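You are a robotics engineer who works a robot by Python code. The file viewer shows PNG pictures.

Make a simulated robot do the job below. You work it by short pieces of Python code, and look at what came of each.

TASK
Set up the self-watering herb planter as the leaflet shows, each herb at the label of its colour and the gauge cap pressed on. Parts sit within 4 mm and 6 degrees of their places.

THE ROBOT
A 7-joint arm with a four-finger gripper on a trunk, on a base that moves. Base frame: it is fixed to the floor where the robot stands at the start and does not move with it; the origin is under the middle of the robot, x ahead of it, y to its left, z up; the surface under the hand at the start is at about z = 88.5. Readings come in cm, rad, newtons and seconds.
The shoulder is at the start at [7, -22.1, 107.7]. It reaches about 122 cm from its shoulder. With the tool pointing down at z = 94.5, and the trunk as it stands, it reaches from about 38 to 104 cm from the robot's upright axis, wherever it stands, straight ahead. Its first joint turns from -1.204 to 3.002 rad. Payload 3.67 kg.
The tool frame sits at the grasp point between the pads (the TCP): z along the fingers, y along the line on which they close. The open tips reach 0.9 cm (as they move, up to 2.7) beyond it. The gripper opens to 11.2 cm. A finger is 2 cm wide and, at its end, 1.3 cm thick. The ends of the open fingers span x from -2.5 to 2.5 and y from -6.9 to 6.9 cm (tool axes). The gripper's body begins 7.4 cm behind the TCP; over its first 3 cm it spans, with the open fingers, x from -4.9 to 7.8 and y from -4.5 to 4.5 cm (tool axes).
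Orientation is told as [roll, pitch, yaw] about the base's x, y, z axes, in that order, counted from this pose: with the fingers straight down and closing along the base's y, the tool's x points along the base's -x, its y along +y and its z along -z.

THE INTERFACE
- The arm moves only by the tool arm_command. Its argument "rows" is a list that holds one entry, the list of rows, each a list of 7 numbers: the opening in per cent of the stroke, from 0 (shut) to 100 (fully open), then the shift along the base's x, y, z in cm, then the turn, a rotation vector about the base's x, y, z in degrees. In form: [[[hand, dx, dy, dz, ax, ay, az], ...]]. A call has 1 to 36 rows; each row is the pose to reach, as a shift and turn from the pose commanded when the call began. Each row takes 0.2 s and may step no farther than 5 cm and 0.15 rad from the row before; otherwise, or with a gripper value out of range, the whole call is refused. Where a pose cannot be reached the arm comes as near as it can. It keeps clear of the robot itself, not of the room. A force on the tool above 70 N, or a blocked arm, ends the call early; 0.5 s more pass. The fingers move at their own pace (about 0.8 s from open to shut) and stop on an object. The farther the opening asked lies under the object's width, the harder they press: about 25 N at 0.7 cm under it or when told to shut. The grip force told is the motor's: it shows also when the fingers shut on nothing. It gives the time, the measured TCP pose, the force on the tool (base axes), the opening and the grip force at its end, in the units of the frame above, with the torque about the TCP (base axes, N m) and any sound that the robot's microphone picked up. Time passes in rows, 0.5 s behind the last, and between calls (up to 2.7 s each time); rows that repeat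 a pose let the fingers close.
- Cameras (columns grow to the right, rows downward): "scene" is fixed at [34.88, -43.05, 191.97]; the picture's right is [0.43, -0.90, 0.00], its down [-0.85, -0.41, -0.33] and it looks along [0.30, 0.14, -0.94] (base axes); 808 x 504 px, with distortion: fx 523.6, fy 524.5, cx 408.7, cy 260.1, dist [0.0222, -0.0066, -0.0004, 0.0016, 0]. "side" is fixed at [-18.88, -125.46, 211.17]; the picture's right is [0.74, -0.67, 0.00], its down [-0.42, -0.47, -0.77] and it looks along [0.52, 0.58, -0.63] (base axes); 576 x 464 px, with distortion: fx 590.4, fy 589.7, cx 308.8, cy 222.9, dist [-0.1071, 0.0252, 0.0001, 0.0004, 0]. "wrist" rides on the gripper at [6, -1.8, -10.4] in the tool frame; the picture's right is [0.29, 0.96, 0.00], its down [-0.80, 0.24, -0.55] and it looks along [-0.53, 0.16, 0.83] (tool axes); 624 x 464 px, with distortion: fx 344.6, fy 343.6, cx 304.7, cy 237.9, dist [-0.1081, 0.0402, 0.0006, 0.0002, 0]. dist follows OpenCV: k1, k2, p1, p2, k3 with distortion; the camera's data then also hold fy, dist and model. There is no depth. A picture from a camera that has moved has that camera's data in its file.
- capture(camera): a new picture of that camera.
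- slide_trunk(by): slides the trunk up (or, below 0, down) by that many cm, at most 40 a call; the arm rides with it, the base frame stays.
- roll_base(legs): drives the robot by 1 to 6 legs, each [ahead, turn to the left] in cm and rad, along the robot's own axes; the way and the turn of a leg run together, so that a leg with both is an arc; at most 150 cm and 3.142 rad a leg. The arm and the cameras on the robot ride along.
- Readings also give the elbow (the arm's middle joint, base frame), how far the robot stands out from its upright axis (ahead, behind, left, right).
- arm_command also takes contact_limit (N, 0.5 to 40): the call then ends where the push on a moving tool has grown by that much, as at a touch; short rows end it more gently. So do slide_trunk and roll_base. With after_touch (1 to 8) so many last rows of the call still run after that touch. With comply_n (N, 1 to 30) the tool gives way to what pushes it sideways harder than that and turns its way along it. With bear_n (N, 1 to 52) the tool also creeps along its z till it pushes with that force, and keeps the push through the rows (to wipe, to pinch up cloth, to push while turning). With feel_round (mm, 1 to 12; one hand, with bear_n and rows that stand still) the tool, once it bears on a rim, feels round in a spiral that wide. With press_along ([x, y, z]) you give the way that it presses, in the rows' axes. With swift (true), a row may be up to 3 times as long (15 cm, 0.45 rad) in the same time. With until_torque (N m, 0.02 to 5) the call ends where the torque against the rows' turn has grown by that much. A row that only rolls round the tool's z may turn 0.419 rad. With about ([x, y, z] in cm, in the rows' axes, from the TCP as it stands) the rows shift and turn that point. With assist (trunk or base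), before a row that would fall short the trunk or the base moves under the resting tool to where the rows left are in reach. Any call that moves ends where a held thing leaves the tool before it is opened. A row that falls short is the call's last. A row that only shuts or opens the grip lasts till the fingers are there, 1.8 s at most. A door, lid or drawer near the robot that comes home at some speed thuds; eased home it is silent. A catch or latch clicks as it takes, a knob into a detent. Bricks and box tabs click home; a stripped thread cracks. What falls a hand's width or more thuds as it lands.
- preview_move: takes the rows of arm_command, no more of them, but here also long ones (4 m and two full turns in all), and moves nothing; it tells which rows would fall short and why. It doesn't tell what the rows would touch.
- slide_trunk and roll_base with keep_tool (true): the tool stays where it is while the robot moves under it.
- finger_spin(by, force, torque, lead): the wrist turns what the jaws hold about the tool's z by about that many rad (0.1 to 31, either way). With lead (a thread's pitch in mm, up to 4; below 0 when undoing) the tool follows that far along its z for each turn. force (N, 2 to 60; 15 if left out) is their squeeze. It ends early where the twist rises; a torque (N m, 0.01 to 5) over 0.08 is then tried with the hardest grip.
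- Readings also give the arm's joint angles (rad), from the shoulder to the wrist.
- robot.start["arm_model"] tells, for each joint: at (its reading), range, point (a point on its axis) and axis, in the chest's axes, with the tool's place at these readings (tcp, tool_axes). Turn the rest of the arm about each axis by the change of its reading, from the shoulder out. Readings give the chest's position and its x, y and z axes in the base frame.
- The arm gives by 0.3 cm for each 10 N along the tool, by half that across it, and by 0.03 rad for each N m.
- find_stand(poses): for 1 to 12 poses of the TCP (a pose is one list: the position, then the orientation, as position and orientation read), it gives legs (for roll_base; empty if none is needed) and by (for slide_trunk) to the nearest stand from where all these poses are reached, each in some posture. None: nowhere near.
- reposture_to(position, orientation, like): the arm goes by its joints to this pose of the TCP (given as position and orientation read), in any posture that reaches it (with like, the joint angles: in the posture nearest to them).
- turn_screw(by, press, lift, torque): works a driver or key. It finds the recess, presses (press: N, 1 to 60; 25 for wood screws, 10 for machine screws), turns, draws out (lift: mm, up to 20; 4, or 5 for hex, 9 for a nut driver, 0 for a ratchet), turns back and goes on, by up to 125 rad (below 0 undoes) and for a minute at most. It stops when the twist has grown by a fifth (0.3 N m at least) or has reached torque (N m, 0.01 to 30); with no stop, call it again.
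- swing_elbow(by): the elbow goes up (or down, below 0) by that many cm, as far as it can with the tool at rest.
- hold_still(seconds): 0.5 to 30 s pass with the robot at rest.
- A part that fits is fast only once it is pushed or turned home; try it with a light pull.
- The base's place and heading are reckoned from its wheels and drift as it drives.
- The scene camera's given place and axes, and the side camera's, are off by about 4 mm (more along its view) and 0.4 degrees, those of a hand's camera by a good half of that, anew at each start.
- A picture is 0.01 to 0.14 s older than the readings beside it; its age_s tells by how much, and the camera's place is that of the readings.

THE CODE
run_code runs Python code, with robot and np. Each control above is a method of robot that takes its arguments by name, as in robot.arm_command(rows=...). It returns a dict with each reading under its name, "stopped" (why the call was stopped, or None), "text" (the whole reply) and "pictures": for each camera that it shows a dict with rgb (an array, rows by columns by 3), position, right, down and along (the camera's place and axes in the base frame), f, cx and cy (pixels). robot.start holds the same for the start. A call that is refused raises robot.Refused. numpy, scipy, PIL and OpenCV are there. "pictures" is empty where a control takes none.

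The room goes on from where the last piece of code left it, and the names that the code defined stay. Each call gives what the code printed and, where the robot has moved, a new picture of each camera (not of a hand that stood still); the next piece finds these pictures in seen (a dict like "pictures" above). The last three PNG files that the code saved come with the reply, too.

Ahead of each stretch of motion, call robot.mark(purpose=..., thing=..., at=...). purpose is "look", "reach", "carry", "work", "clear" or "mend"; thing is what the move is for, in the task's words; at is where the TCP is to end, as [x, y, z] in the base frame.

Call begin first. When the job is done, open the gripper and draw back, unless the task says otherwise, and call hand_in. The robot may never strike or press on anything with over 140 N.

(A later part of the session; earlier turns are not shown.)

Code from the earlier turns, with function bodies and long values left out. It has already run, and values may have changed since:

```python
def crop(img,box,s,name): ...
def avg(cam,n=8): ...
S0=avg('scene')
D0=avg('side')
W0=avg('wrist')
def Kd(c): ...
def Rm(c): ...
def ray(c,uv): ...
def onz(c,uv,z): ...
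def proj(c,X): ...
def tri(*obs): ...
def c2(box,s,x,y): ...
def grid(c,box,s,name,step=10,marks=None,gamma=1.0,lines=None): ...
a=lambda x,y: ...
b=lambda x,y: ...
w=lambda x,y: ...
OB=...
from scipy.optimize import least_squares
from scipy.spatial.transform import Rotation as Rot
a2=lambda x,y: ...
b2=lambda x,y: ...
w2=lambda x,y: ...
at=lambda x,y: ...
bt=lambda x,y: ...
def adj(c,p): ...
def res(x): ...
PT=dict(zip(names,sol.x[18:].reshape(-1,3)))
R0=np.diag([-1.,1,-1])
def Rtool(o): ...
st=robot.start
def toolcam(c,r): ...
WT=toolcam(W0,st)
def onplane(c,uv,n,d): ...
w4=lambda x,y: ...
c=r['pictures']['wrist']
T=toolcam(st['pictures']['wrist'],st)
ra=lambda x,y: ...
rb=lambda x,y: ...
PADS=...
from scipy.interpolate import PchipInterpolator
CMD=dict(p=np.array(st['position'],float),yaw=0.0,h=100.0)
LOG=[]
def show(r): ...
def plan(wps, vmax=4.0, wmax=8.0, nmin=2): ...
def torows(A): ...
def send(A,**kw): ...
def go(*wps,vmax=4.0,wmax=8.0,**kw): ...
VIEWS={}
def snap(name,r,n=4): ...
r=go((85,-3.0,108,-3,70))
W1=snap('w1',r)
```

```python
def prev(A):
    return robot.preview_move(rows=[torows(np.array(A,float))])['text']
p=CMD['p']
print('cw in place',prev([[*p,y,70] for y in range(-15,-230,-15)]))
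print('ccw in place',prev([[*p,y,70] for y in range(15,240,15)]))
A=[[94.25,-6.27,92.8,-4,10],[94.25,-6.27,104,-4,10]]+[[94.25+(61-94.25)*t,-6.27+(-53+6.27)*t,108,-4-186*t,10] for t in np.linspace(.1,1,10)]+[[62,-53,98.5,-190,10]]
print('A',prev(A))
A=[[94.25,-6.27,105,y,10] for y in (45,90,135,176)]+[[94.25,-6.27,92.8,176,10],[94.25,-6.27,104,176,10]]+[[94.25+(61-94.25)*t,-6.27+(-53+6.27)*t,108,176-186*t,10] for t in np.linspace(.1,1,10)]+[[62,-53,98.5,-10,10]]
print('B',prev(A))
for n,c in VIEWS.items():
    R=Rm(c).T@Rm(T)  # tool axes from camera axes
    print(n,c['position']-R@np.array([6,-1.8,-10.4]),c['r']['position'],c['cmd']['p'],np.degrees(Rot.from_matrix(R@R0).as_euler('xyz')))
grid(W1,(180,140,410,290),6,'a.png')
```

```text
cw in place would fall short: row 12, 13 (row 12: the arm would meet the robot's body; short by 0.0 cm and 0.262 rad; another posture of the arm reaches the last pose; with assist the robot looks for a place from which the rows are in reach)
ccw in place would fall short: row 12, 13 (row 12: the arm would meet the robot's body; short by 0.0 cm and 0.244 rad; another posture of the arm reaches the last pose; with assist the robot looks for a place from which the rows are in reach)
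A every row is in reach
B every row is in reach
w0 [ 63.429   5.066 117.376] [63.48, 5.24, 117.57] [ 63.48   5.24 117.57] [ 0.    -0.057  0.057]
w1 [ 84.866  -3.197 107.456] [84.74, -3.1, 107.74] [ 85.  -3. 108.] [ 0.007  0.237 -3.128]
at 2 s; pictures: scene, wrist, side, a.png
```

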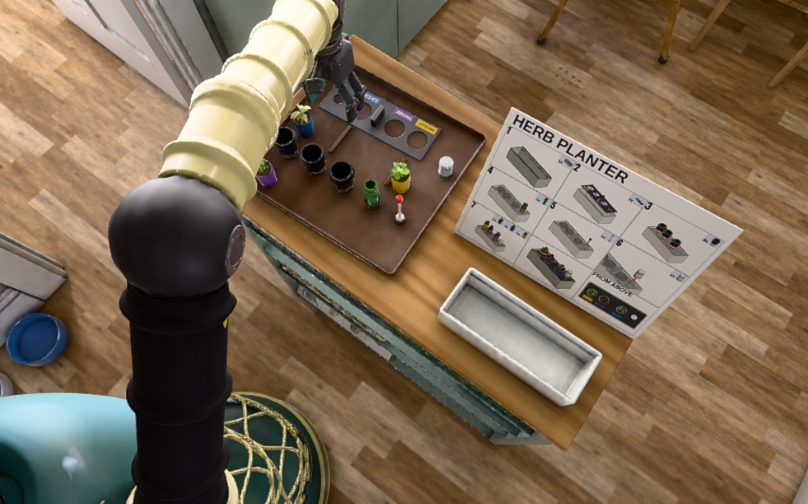

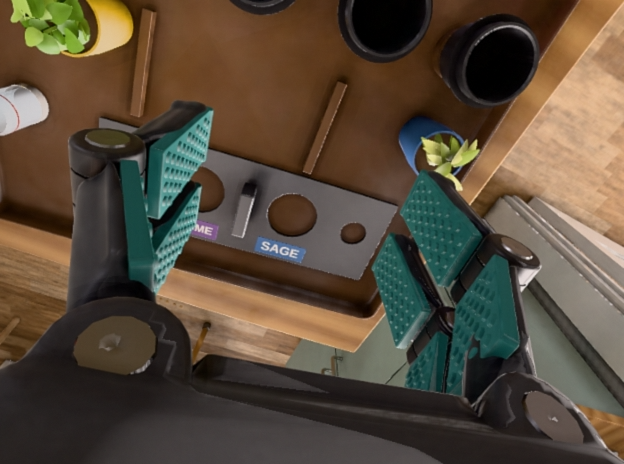

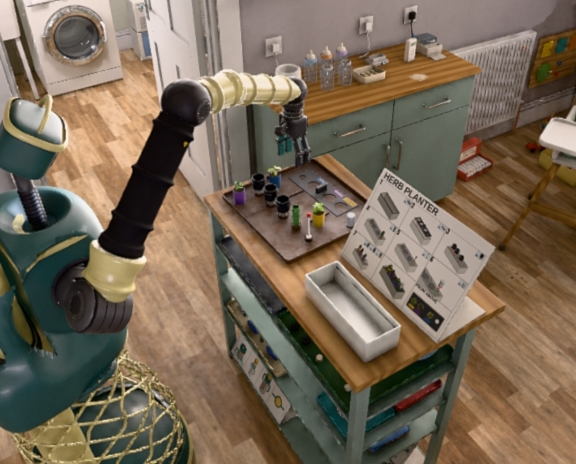

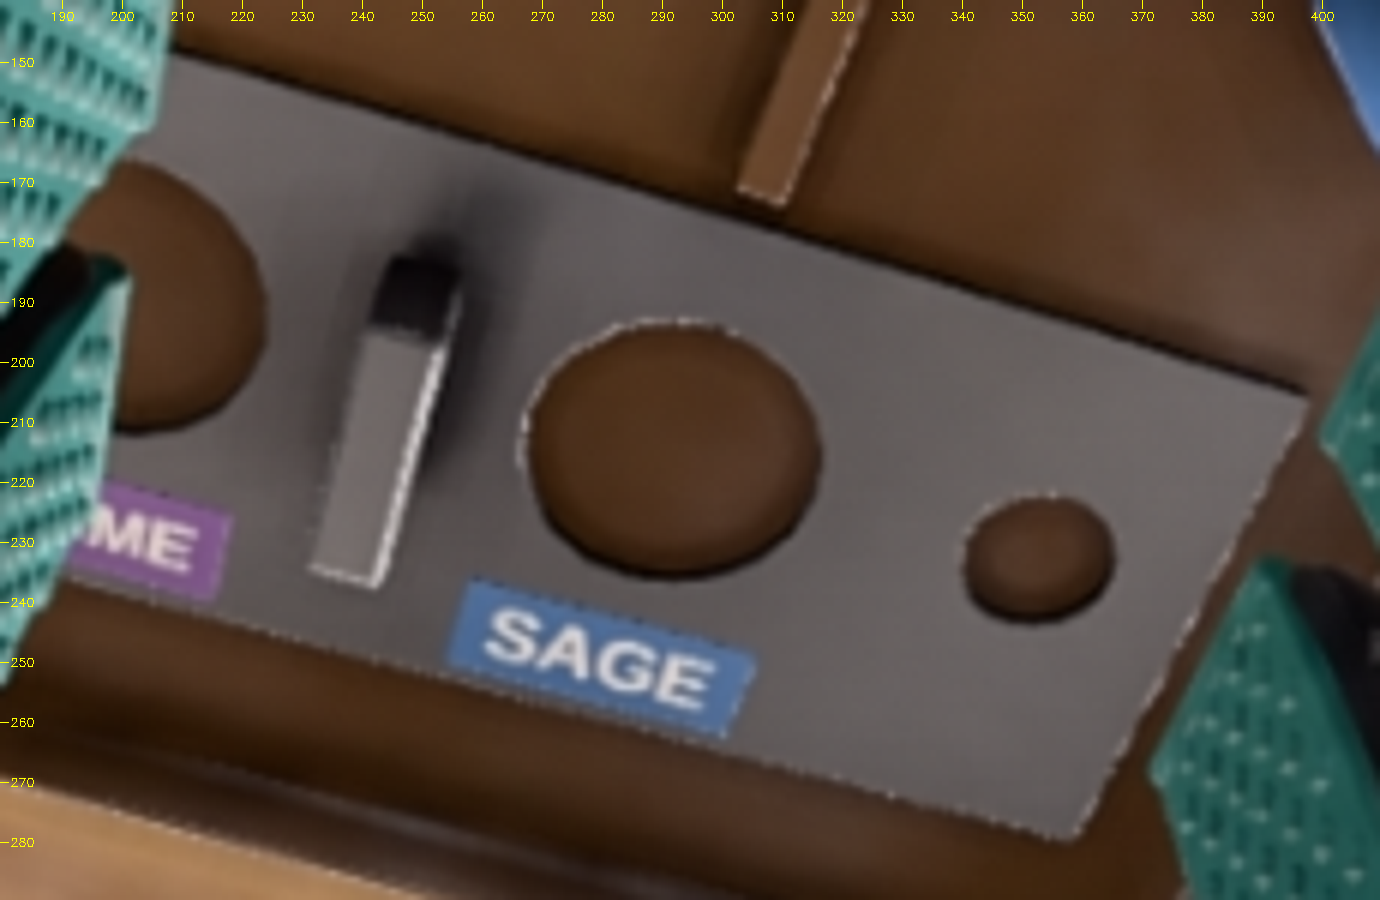

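```python
w1=lambda x,y:c2((180,140),6,x,y); w1b=lambda x,y:c2((0,0),2,x,y)
for n,o in OB.items():
    if 'W' in o: o['w0']=o.pop('W')
OB['gh']['w1']=w1(1039,559); OB['h_sage']['w1']=w1(674,450); OB['c_farL']['w1']=w1(1072,843); OB['c_nearL']['w1']=w1(1310,399)
OB['fin_near']['w1']=w1(405,336); OB['fin_far']['w1']=w1(346,580); OB['c_nearR']['w1']=w1b(198,236); OB['cupA']['w1']=w1b(1000,126)
def bundle(verbose=True):
    global PT,CAL
    CC={'S':S0,'D':D0,**VIEWS}; names=list(OB)
    X0=np.array([tri(*[(CC[k],v) for k,v in OB[n].items()])[0] for n in names])
    def res(x):
        cs={k:adj(c,x[0:6] if k=='S' else x[6:12] if k=='D' else x[12:18]) for k,c in CC.items()}
        X=x[18:].reshape(-1,3); r=[]
        for n,p in zip(names,X):
            for k,uv in OB[n].items(): r+=list((proj(cs[k],p)-uv)/(0.45 if n not in('purple','blue','yellow','tabNL') else 1))
        for i,s in enumerate([1,1,.55]): r+=list(x[i*6:i*6+3]/(np.array([.25,.25,.4])*s))+list(x[i*6+3:i*6+6]/(np.radians(.3)*s))
        return np.array(r)
    sol=least_squares(res,np.r_[np.zeros(18),X0.ravel()],loss='soft_l1')
    CAL=sol.x[:18].reshape(3,6)
    for i in range(3): print(CAL[i,:3],np.degrees(CAL[i,3:]))
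    PT=dict(zip(names,sol.x[18:].reshape(-1,3)))
    if verbose:
        for n in names: print(n,PT[n],list(OB[n]))
    print(np.abs(sol.fun).max(),sol.fun.std())
np.set_printoptions(precision=2)
bundle()
for n in('gh','h_sage','c_farL','fin_near','fin_far','cupA'): print(n,tri((W0,OB[n]['w0']),(W1,OB[n]['w1'])))
```

```text
[ 0.04  0.19 -0.25] [ 0.33 -0.16  0.45]
[ 0.    0.07 -0.02] [ 0.31 -0.23 -0.07]
[0.04 0.04 0.04] [-0.36  0.1  -0.28]
gh [95.27  4.18 89.33] ['S', 'D', 'w0', 'w1']
h_sage [94.67 -2.07 89.33] ['S', 'D', 'w0', 'w1']
h_thy [ 93.99 -10.99  89.21] ['S', 'D', 'w0']
h_yel [ 93.55 -16.96  89.23] ['S', 'D']
c_farL [101.01   6.64  89.2 ] ['S', 'D', 'w0', 'w1']
c_nearL [91.56  7.54 89.06] ['S', 'D', 'w1']
c_nearR [ 89.17 -19.82  89.28] ['S', 'D', 'w1']
c_farR [ 99.05 -20.33  88.59] ['S', 'D']
fin_near [92.3  -6.35 91.86] ['S', 'D', 'w0', 'w1']
fin_far [96.5  -6.63 91.93] ['S', 'D', 'w0', 'w1']
cupA [77.98  7.13 95.98] ['S', 'D', 'w0', 'w1']
cupB [77.21 -0.19 95.85] ['S', 'D', 'w0']
cupC [76.22 -7.69 95.99] ['S', 'D']
tube [ 75.43 -15.02  97.52] ['S', 'D']
red [ 74.66 -21.92  98.69] ['S', 'D']
floatb [ 74.51 -22.06  90.36] ['S', 'D']
captop [ 89.28 -25.82  93.19] ['S', 'D']
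purple [70.09  7.92 94.34] ['S', 'D', 'w0']
blue [84.79  6.88 94.17] ['S', 'D', 'w0']
yellow [ 81.77 -18.71  94.24] ['S', 'D']
t_farL [ 68.9  -40.21  96.28] ['S', 'D']
t_nearL [ 58.51 -38.28  95.88] ['S', 'D']
t_nearR [ 53.46 -66.86  96.38] ['S', 'D']
t_farR [ 64.08 -68.63  96.32] ['S', 'D']
leafTL [ 92.05 -35.26 114.8 ] ['S', 'D']
leafTR [ 86.88 -77.04 114.73] ['S', 'D']
leafBR [ 72.18 -75.09  88.41] ['S', 'D']
leafBL [ 77.22 -33.66  88.49] ['S', 'D']
tabNL [63.29 20.17 87.23] ['S', 'D', 'w0']
2.2079869683921234 0.5012197342984738
gh (array([95.41,  4.28, 89.52]), [0.11, 0.11])
h_sage (array([94.67, -1.97, 89.73]), [0.11, 0.11])
c_farL (array([101.13,   6.78,  89.53]), [0.15, 0.15])
fin_near (array([92.29, -6.25, 92.29]), [0.05, 0.05])
fin_far (array([96.45, -6.49, 92.37]), [0.07, 0.07])
cupA (array([78.07,  7.15, 96.09]), [0.14, 0.14])
at 2 s; pictures: none, as the robot has not moved
```

```python
r=go((93.5,-5.9,101.5,-4,42),(94.5,-6.15,97.5,-4,36))
W2=snap('w2',r)
def tcp(c):
    R=Rm(c).T@Rm(T); return c['position']-R@np.array([6,-1.8,-10.4]), np.degrees(Rot.from_matrix(R@R0).as_euler('xyz'))
print(tcp(W2))
grid(W2,(0,0,624,400),2,'a.png',step=50)
```

```text
pos [94.45, -6.32, 97.33] ori [-0.17  0.17 -4.01] F [-0.3, 0.0, -0.5] T [0.02, 0.01, 0.02] w 4.01 gf 0.1 q [2.218, -0.098, 0.192, 1.073, -0.105, -1.15, 0.305] stop None | cmd [94.5  -6.15 97.5 ] -4.0
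  > joints allow a turn about the tool's z of: [2.269, -3.665]
w2 cam in tool [  6.01  -1.82 -10.38]
(array([94.46, -6.31, 97.32]), array([-0.03,  0.07, -3.95]))
at 4 s; pictures: scene, wrist, side, a.png
```

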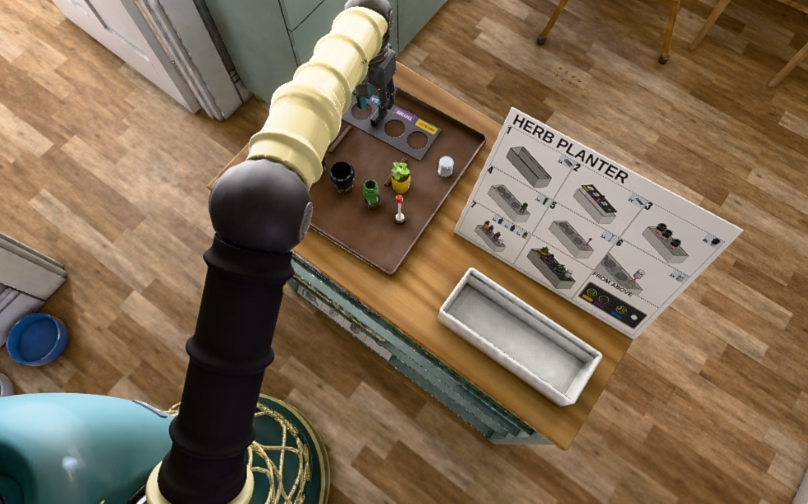

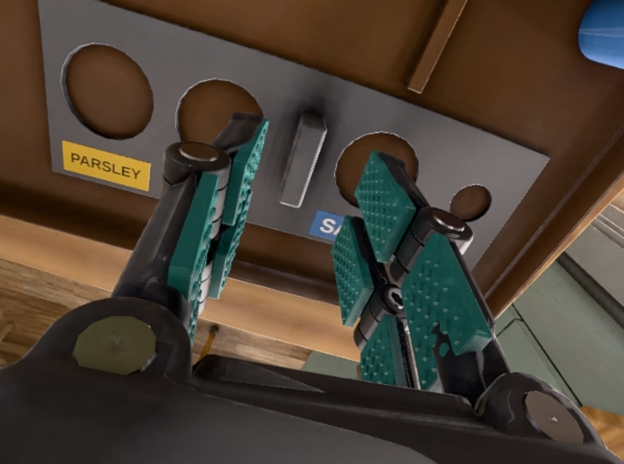

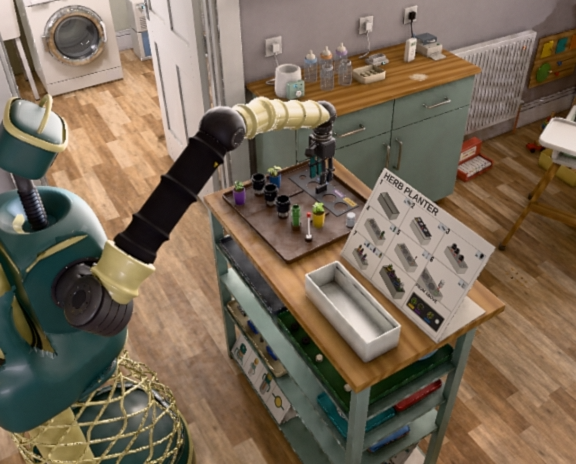

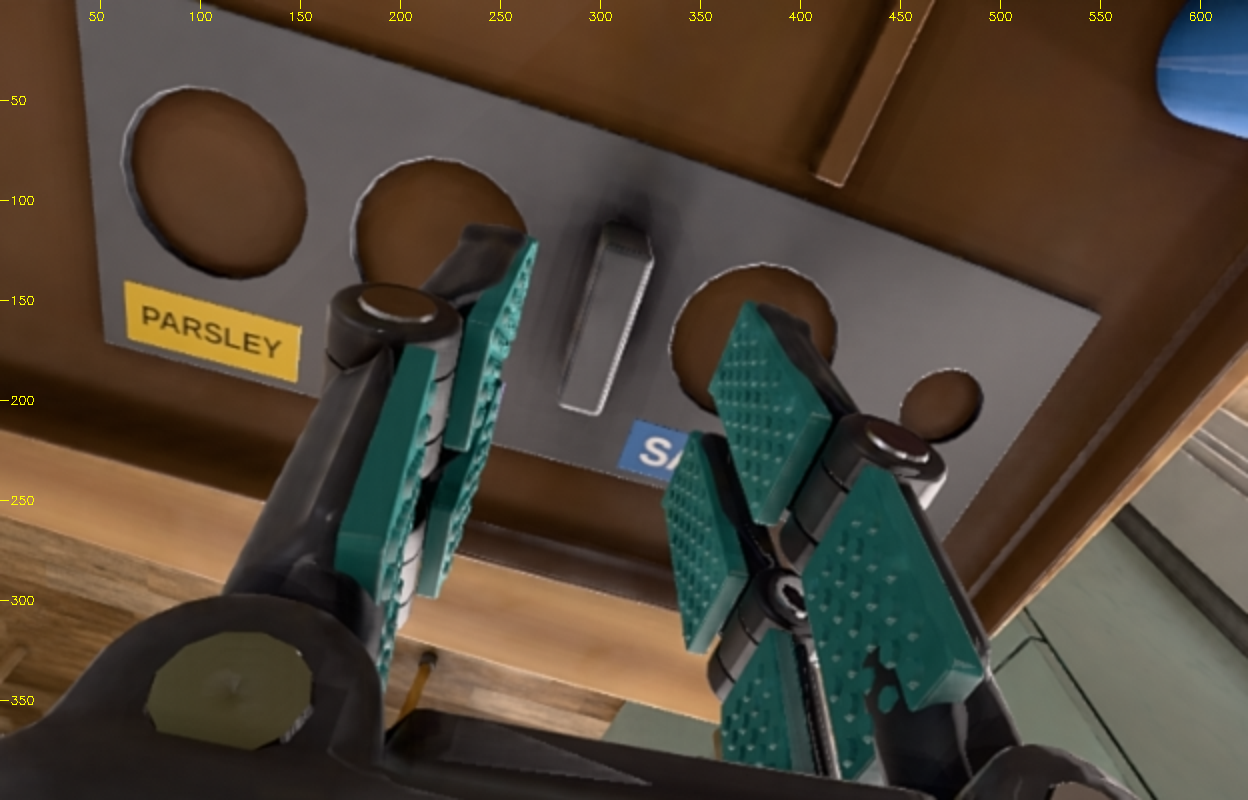

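```python
grid(W2,(260,95,500,235),6,'a.png')
grid(W2,(30,20,280,210),6,'b.png')
grid(W2,(400,110,570,290),7,'c.png')
```

```text
at 4 s; pictures: a.png, b.png, c.png
```

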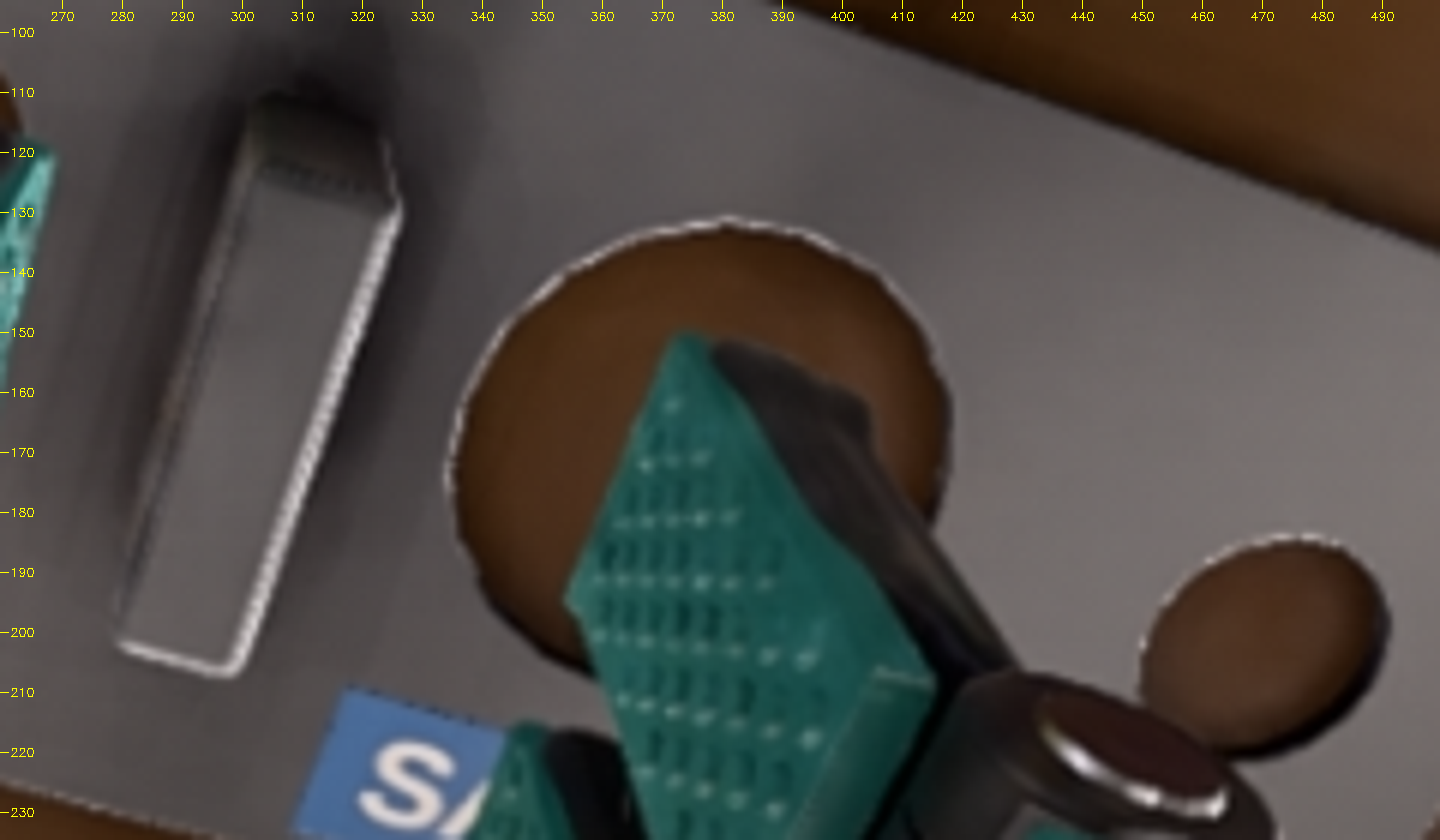

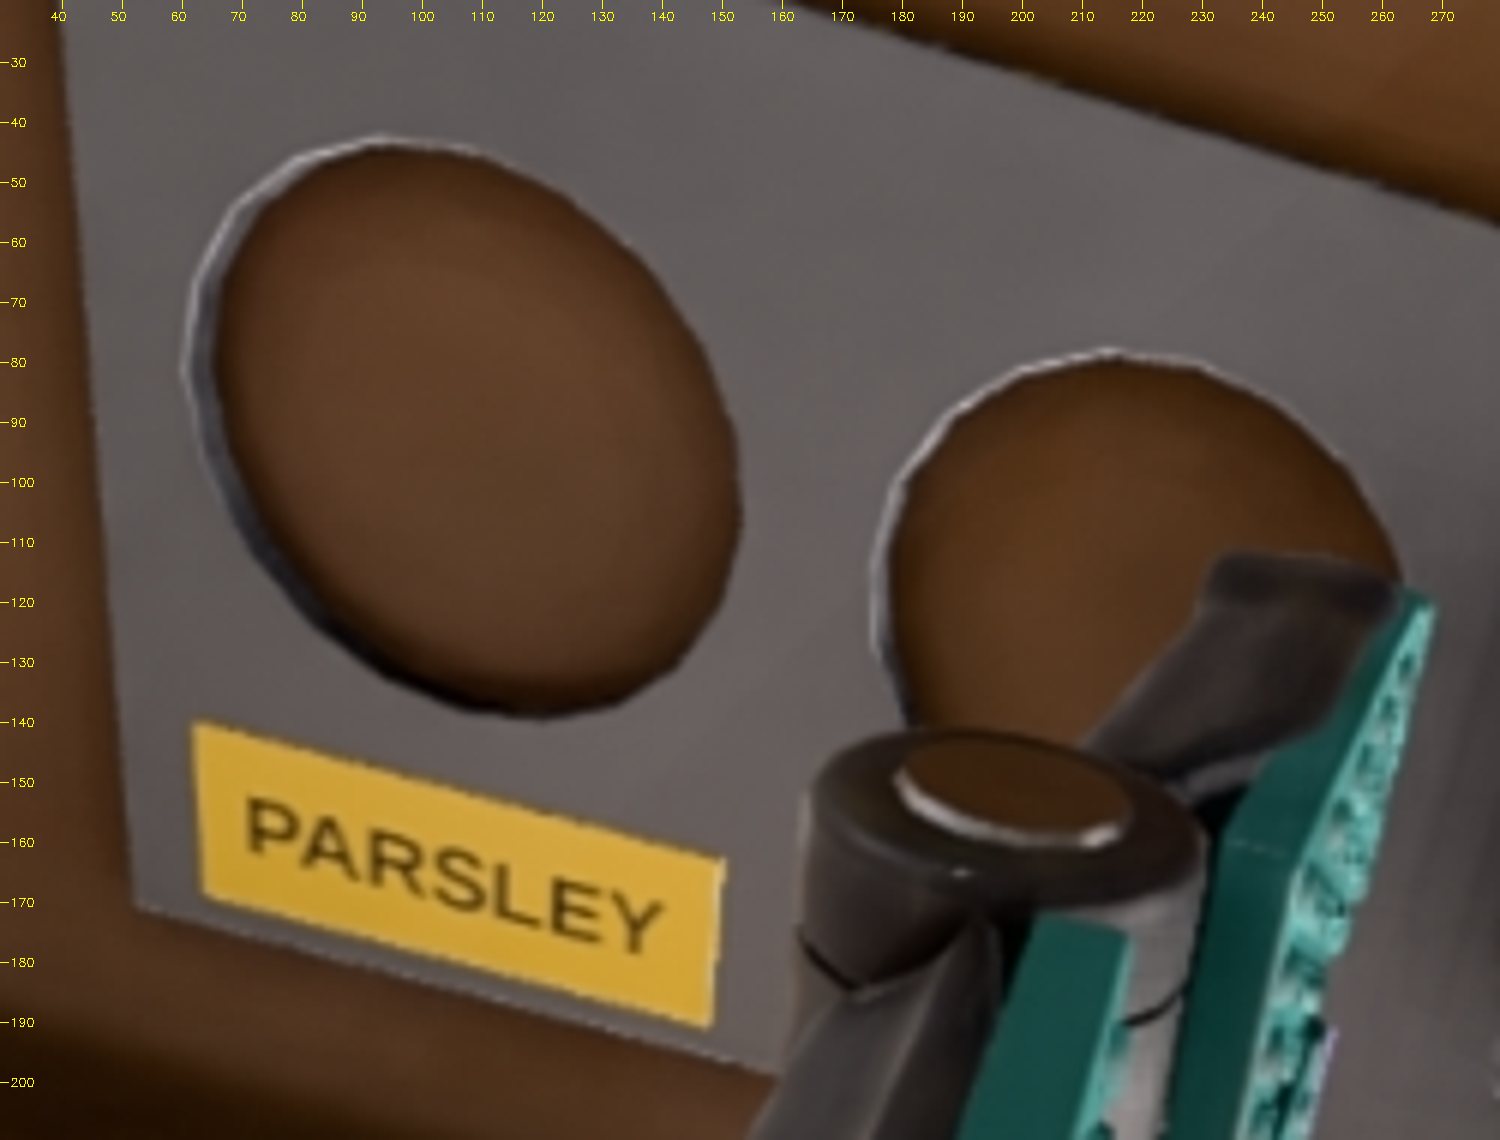

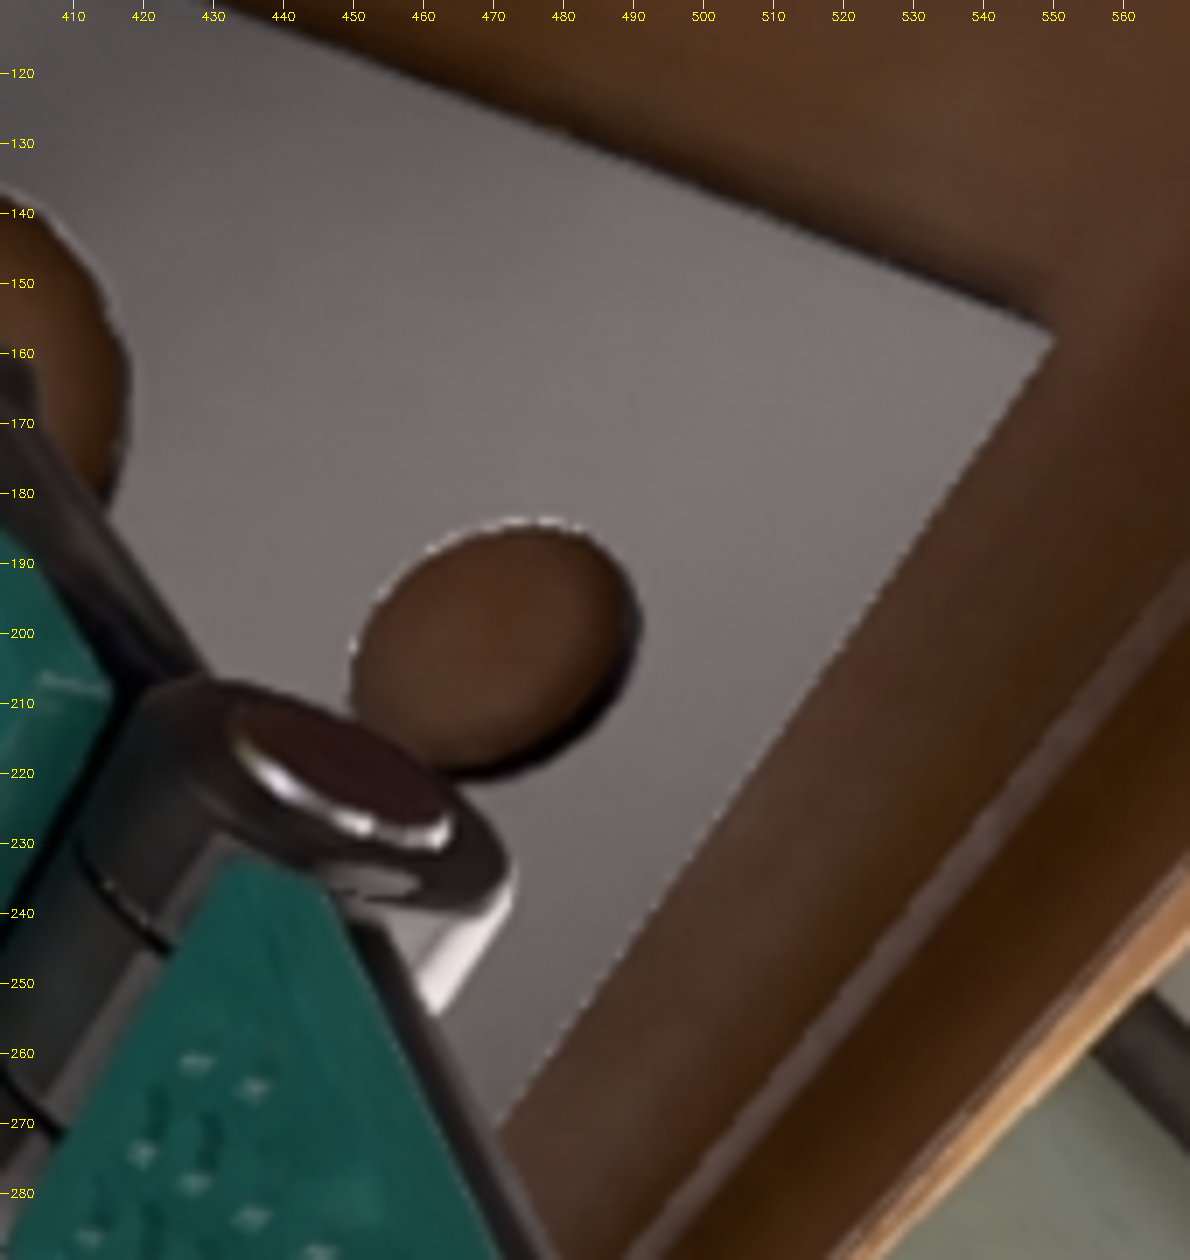

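```python
A_=lambda x,y:c2((260,95),6,x,y); B_=lambda x,y:c2((30,20),6,x,y); C_=lambda x,y:c2((400,110),7,x,y); F_=lambda x,y:c2((0,0),2,x,y)
OB['gh']['w2']=C_(496,650); OB['c_nearL']['w2']=C_(1059,337); OB['c_farR']['w2']=B_(134,910)
OB['fin_far']['w2']=A_(176,664); OB['fin_near']['w2']=A_(324,186)
OB['lab1']=dict(w1=w1(472,577),w2=A_(347,686),w0=w(637,507))
OB['rib1']=dict(w1=w1(785,207),w2=F_(841,186))
bundle(False)
for n in('gh','c_nearL','fin_far','fin_near','lab1','c_farR','c_nearR','c_farL','rib1'):
    print(n,PT[n], tri(*[(VIEWS[k],v) for k,v in OB[n].items() if k in VIEWS]) if sum(k in VIEWS for k in OB[n])>1 else '')
def circ(P):
    P=np.array(P)[:,:2]; A=np.c_[2*P,np.ones(len(P))]; s=np.linalg.lstsq(A,(P**2).sum(1),rcond=None)[0]; r=np.sqrt(s[2]+s[0]**2+s[1]**2)
    return s[:2],round(r,3),round(float(np.std(np.linalg.norm(P-s[:2],axis=1))),3)
HP={'par':[B_(*p) for p in[(383,134),(235,203),(180,370),(240,560),(385,683),(540,724),(680,664),(743,520),(705,355),(570,200)]],
'thy':[B_(*p) for p in[(1112,347),(960,400),(890,490),(868,600),(900,720),(1205,367),(1340,465),(1395,560)]],
'sage':[A_(*p) for p in[(730,215),(565,268),(470,385),(444,480),(480,597),(580,675),(880,273),(952,410),(936,520)]],
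'g':[C_(*p) for p in[(540,517),(430,546),(349,660),(355,715),(480,783),(590,735),(643,625),(610,545)]]}
for z in(89.3,89.6):
    c=W2
    print(z,{k:circ(onz(c,v,z)) for k,v in HP.items()})
    print(onz(c,[C_(1059,337),C_(500,1125),B_(134,910),B_(62,10),B_(780,2),F_(205,2),B_(770,1075),A_(5,783)],z))
print('fin',onz(W2,[A_(116,650),A_(238,681),A_(403,208),A_(246,163)],92.2))
for uv,sy in [(A_(52,152),-1),(A_(680,335),1),(A_(564,597),1),(A_(515,722),1),(F_(662,497),1)]:
    print(onplane(T,uv,(0,1,0),sy*2.0-.2), onplane(T,uv,(0,0,1),2.6))
```

```text
[ 0.08  0.21 -0.39] [ 0.21 -0.14  0.37]
[-0.03  0.09  0.05] [ 0.22 -0.26 -0.12]
[0.05 0.04 0.01] [ 0.07  0.09 -0.37]
3.0027495785599156 0.7066851766096168
gh [95.48  4.24 89.6 ] (array([95.43,  4.28, 89.48]), [0.13, 0.1, 0.03])
c_nearL [91.68  7.51 89.65] (array([91.54,  7.44, 89.56]), [0.08, 0.08])
fin_far [96.72 -6.59 92.12] (array([96.69, -6.57, 92.1 ]), [0.11, 0.08, 0.07])
fin_near [92.49 -6.28 92.05] (array([92.43, -6.31, 92.1 ]), [0.08, 0.06, 0.06])
lab1 [97.89 -4.73 89.71] (array([97.84, -4.73, 89.68]), [0.09, 0.05, 0.1])
c_farR [ 98.76 -20.55  89.54] 
c_nearR [ 89.32 -19.72  89.4 ] 
c_farL [101.18   6.69  89.46] (array([101.13,   6.78,  89.53]), [0.15, 0.15])
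rib1 [90.25 -1.31 89.92] (array([90.18, -1.39, 89.87]), [0.01, 0.01])
89.3 {'par': (array([ 93.79, -17.09]), np.float64(2.467), 0.024), 'thy': (array([ 94.23, -11.06]), np.float64(2.419), 0.011), 'sage': (array([95.  , -1.98]), np.float64(2.442), 0.018), 'g': (array([95.53,  4.39]), np.float64(1.328), 0.021)}
[[ 91.65   7.73  89.3 ]
 [100.38   7.01  89.3 ]
 [ 98.95 -20.78  89.3 ]
 [ 90.94 -20.06  89.3 ]
 [ 89.77 -14.37  89.3 ]
 [ 89.5  -17.02  89.3 ]
 [ 99.47 -14.34  89.3 ]
 [ 99.96  -7.92  89.3 ]]
89.6 {'par': (array([ 93.7 , -16.94]), np.float64(2.427), 0.024), 'thy': (array([ 94.14, -11.01]), np.float64(2.38), 0.01), 'sage': (array([94.89, -2.07]), np.float64(2.403), 0.018), 'g': (array([95.41,  4.19]), np.float64(1.306), 0.02)}
[[ 91.59   7.48  89.6 ]
 [100.19   6.77  89.6 ]
 [ 98.77 -20.56  89.6 ]
 [ 90.9  -19.86  89.6 ]
 [ 89.75 -14.26  89.6 ]
 [ 89.48 -16.87  89.6 ]
 [ 99.29 -14.23  89.6 ]
 [ 99.78  -7.92  89.6 ]]
fin [[96.62 -7.17 92.2 ]
 [96.69 -6.1  92.2 ]
 [92.44 -5.75 92.2 ]
 [92.37 -6.98 92.2 ]]
[ 3.68 -2.2  -1.64] [ 2.5  -2.31  2.6 ]
[2.55 1.8  2.52] [2.53 1.82 2.6 ]
[0.52 1.8  2.67] [0.55 1.78 2.6 ]
[-0.48  1.8   2.59] [-0.48  1.8   2.6 ]
[-2.38  1.8   2.69] [-2.32  1.77  2.6 ]
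at 4 s; pictures: none, as the robot has not moved
```

```python
T=dict(T); T['position']=np.array([6,-1.8,-10.4])
OFF=np.array([.04,.16,.18])
g=np.array([94.65,-6.46,92.7])+OFF
A=plan([(g[0],g[1],95.5,-4.9,32),(*g,-4.9,28)],vmax=1.8)
A=np.vstack([A,[*g,-4.9,0]])
r=send(A)
W3=snap('w3',r); print(tcp(W3))
grid(W3,(0,0,624,400),2,'a.png',step=50)
```

```text
pos [94.66, -6.35, 92.84] ori [ 0.17 -0.17 -4.81] F [0.7, -0.9, 0.7] T [0.06, -0.1, 0.0] w 1.21 gf 24.8 q [2.176, -0.099, 0.182, 1.093, -0.103, -1.082, 0.316] stop None | cmd [94.69 -6.3  92.88] -4.9
  > joints allow a turn about the tool's z of: [2.443, -3.665]
w3 cam in tool [  5.86  -1.86 -10.27]
(array([94.79, -6.39, 92.71]), array([ 0.25, -0.14, -4.71]))
at 6 s; pictures: scene, wrist, side, a.png
```

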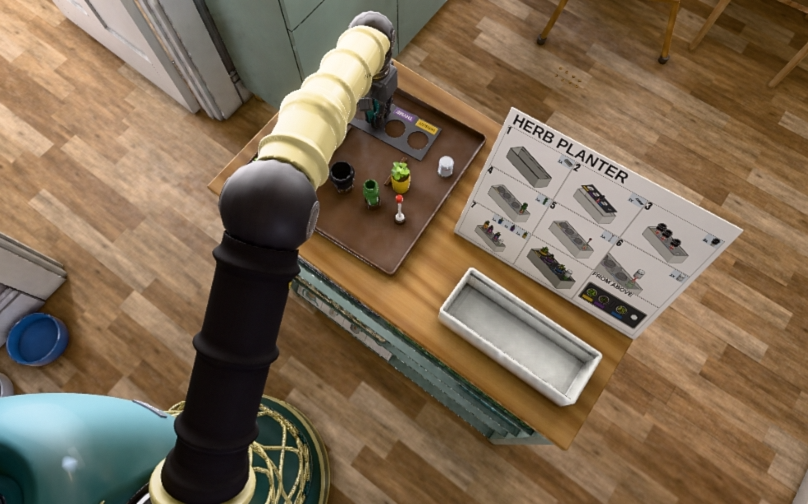

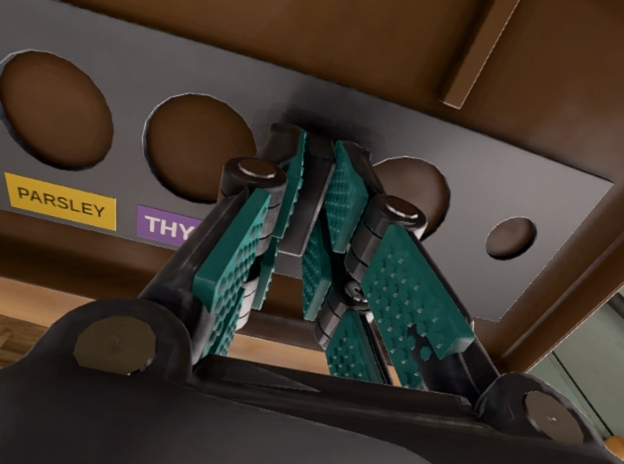

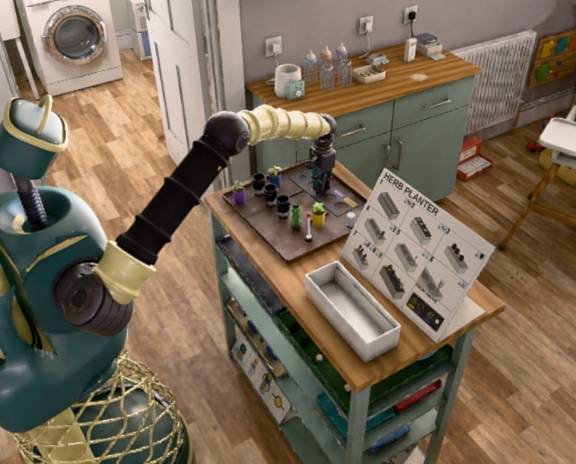

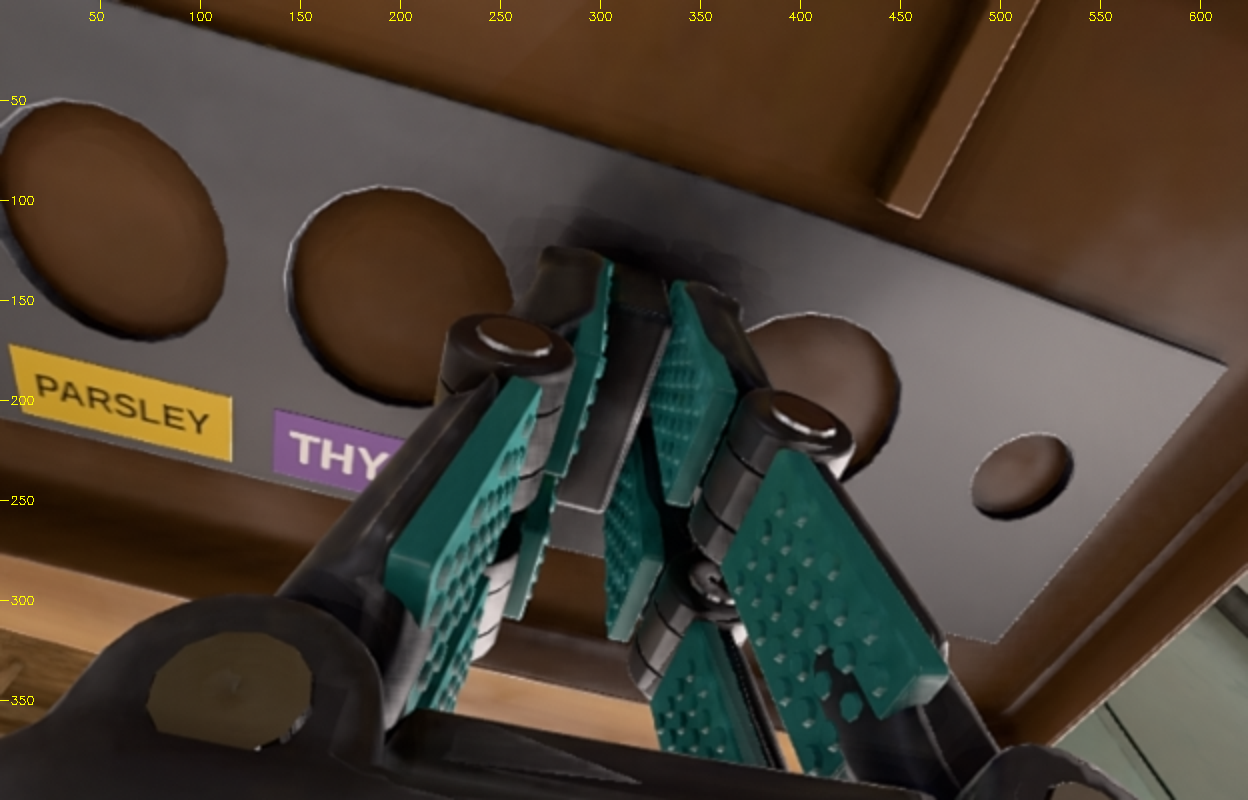

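```python
robot.mark(purpose='carry',thing='planter deck',at=[61.9,-53.6,98.6])
A=plan([(94.4,-6.3,98,-4.9,0),(90,-8,105,-18,0),(76,-16,107.5,-70,0),(65,-31,107.5,-135,0),(62.6,-46.5,106.5,-189.8,0)],vmax=3.6,wmax=8.2)
print(len(A)); print(A[::3]); t=prev(A); print(t)
if 'every row' in t:
    r=send(A); W4=snap('w4',r); print(tcp(W4))
    grid(W4,(0,0,624,400),2,'a.png',step=50)
```

```text
27
[[  94.67   -6.3    94.3    -4.9     0.  ]
 [  91.79   -7.25  103.47  -12.33    0.  ]
 [  84.55  -10.58  106.55  -36.3     0.  ]
 [  78.13  -14.34  107.42  -60.54    0.  ]
 [  72.88  -18.93  107.5   -84.78    0.  ]
 [  68.2   -24.48  107.5  -109.01    0.  ]
 [  65.13  -30.55  107.5  -133.25    0.  ]
 [  63.58  -37.01  107.28 -157.49    0.  ]
 [  62.67  -44.05  106.71 -181.72    0.  ]]
every row is in reach
pos [62.47, -46.65, 106.43] ori [  0.     0.23 170.34] F [0.1, -0.4, -1.0] T [-0.03, -0.02, -0.01] w 1.21 gf 25.0 q [2.616, -0.208, -0.728, 1.904, 0.581, -1.025, 2.386] stop None | cmd [ 62.6 -46.5 106.5] -189.8
  > joints allow a turn about the tool's z of: [0.175, -6.283]
w4 cam in tool [  6.11  -1.76 -10.25]
(array([ 62.59, -46.71, 106.27]), array([ -0.01,   0.33, 170.38]))
at 12 s; pictures: scene, wrist, side, a.png
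```

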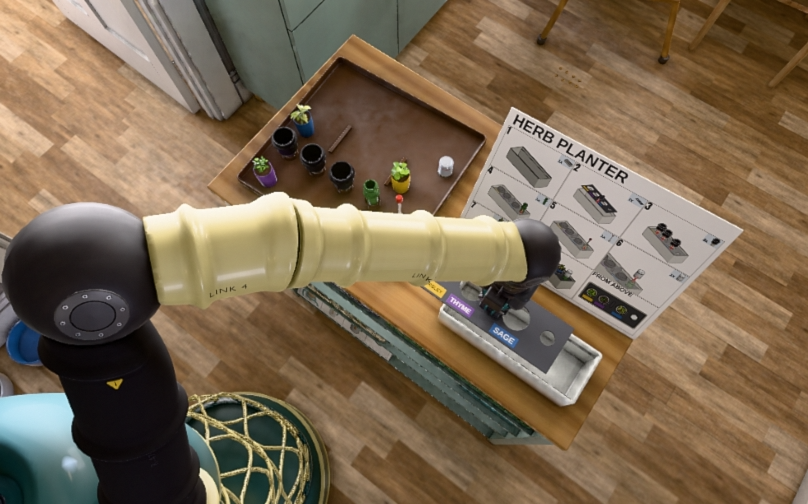

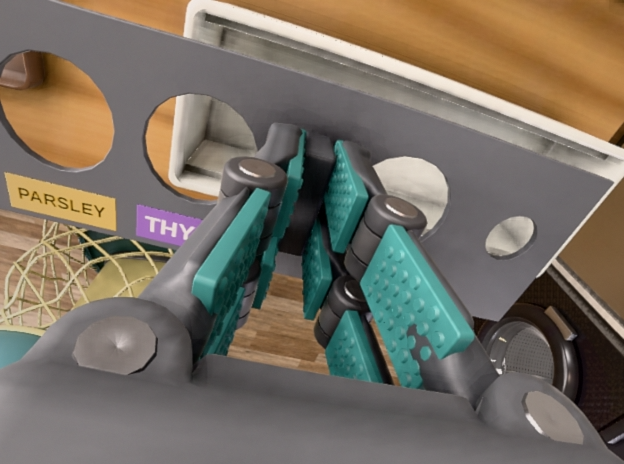

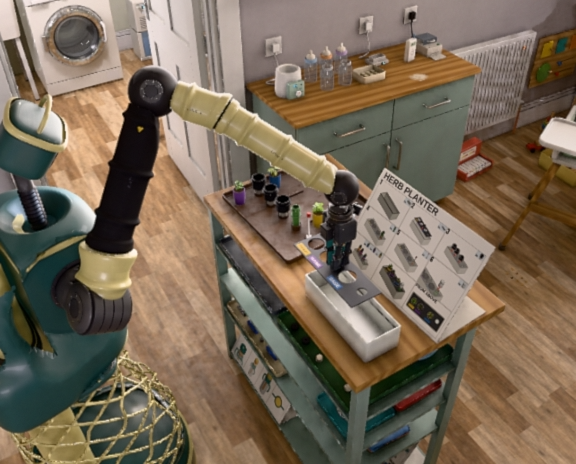

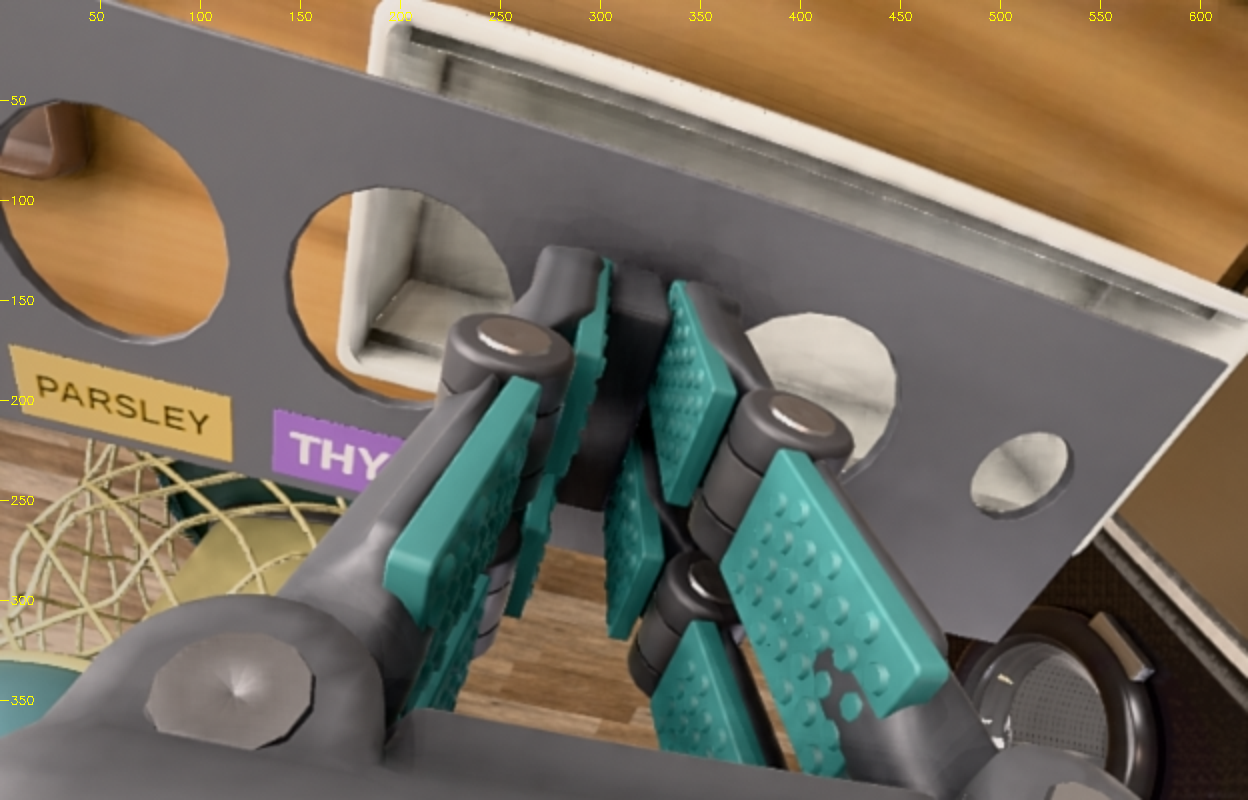

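```python
grid(W4,(160,0,320,205),6,'a.png',gamma=1.6)
grid(W4,(470,100,624,330),6,'b.png',gamma=1.6)
S4=avg('scene',3); D4=avg('side',3)
grid(S4,(410,265,610,415),7,'c.png')
```

```text
at 12 s; pictures: a.png, b.png, c.png
```

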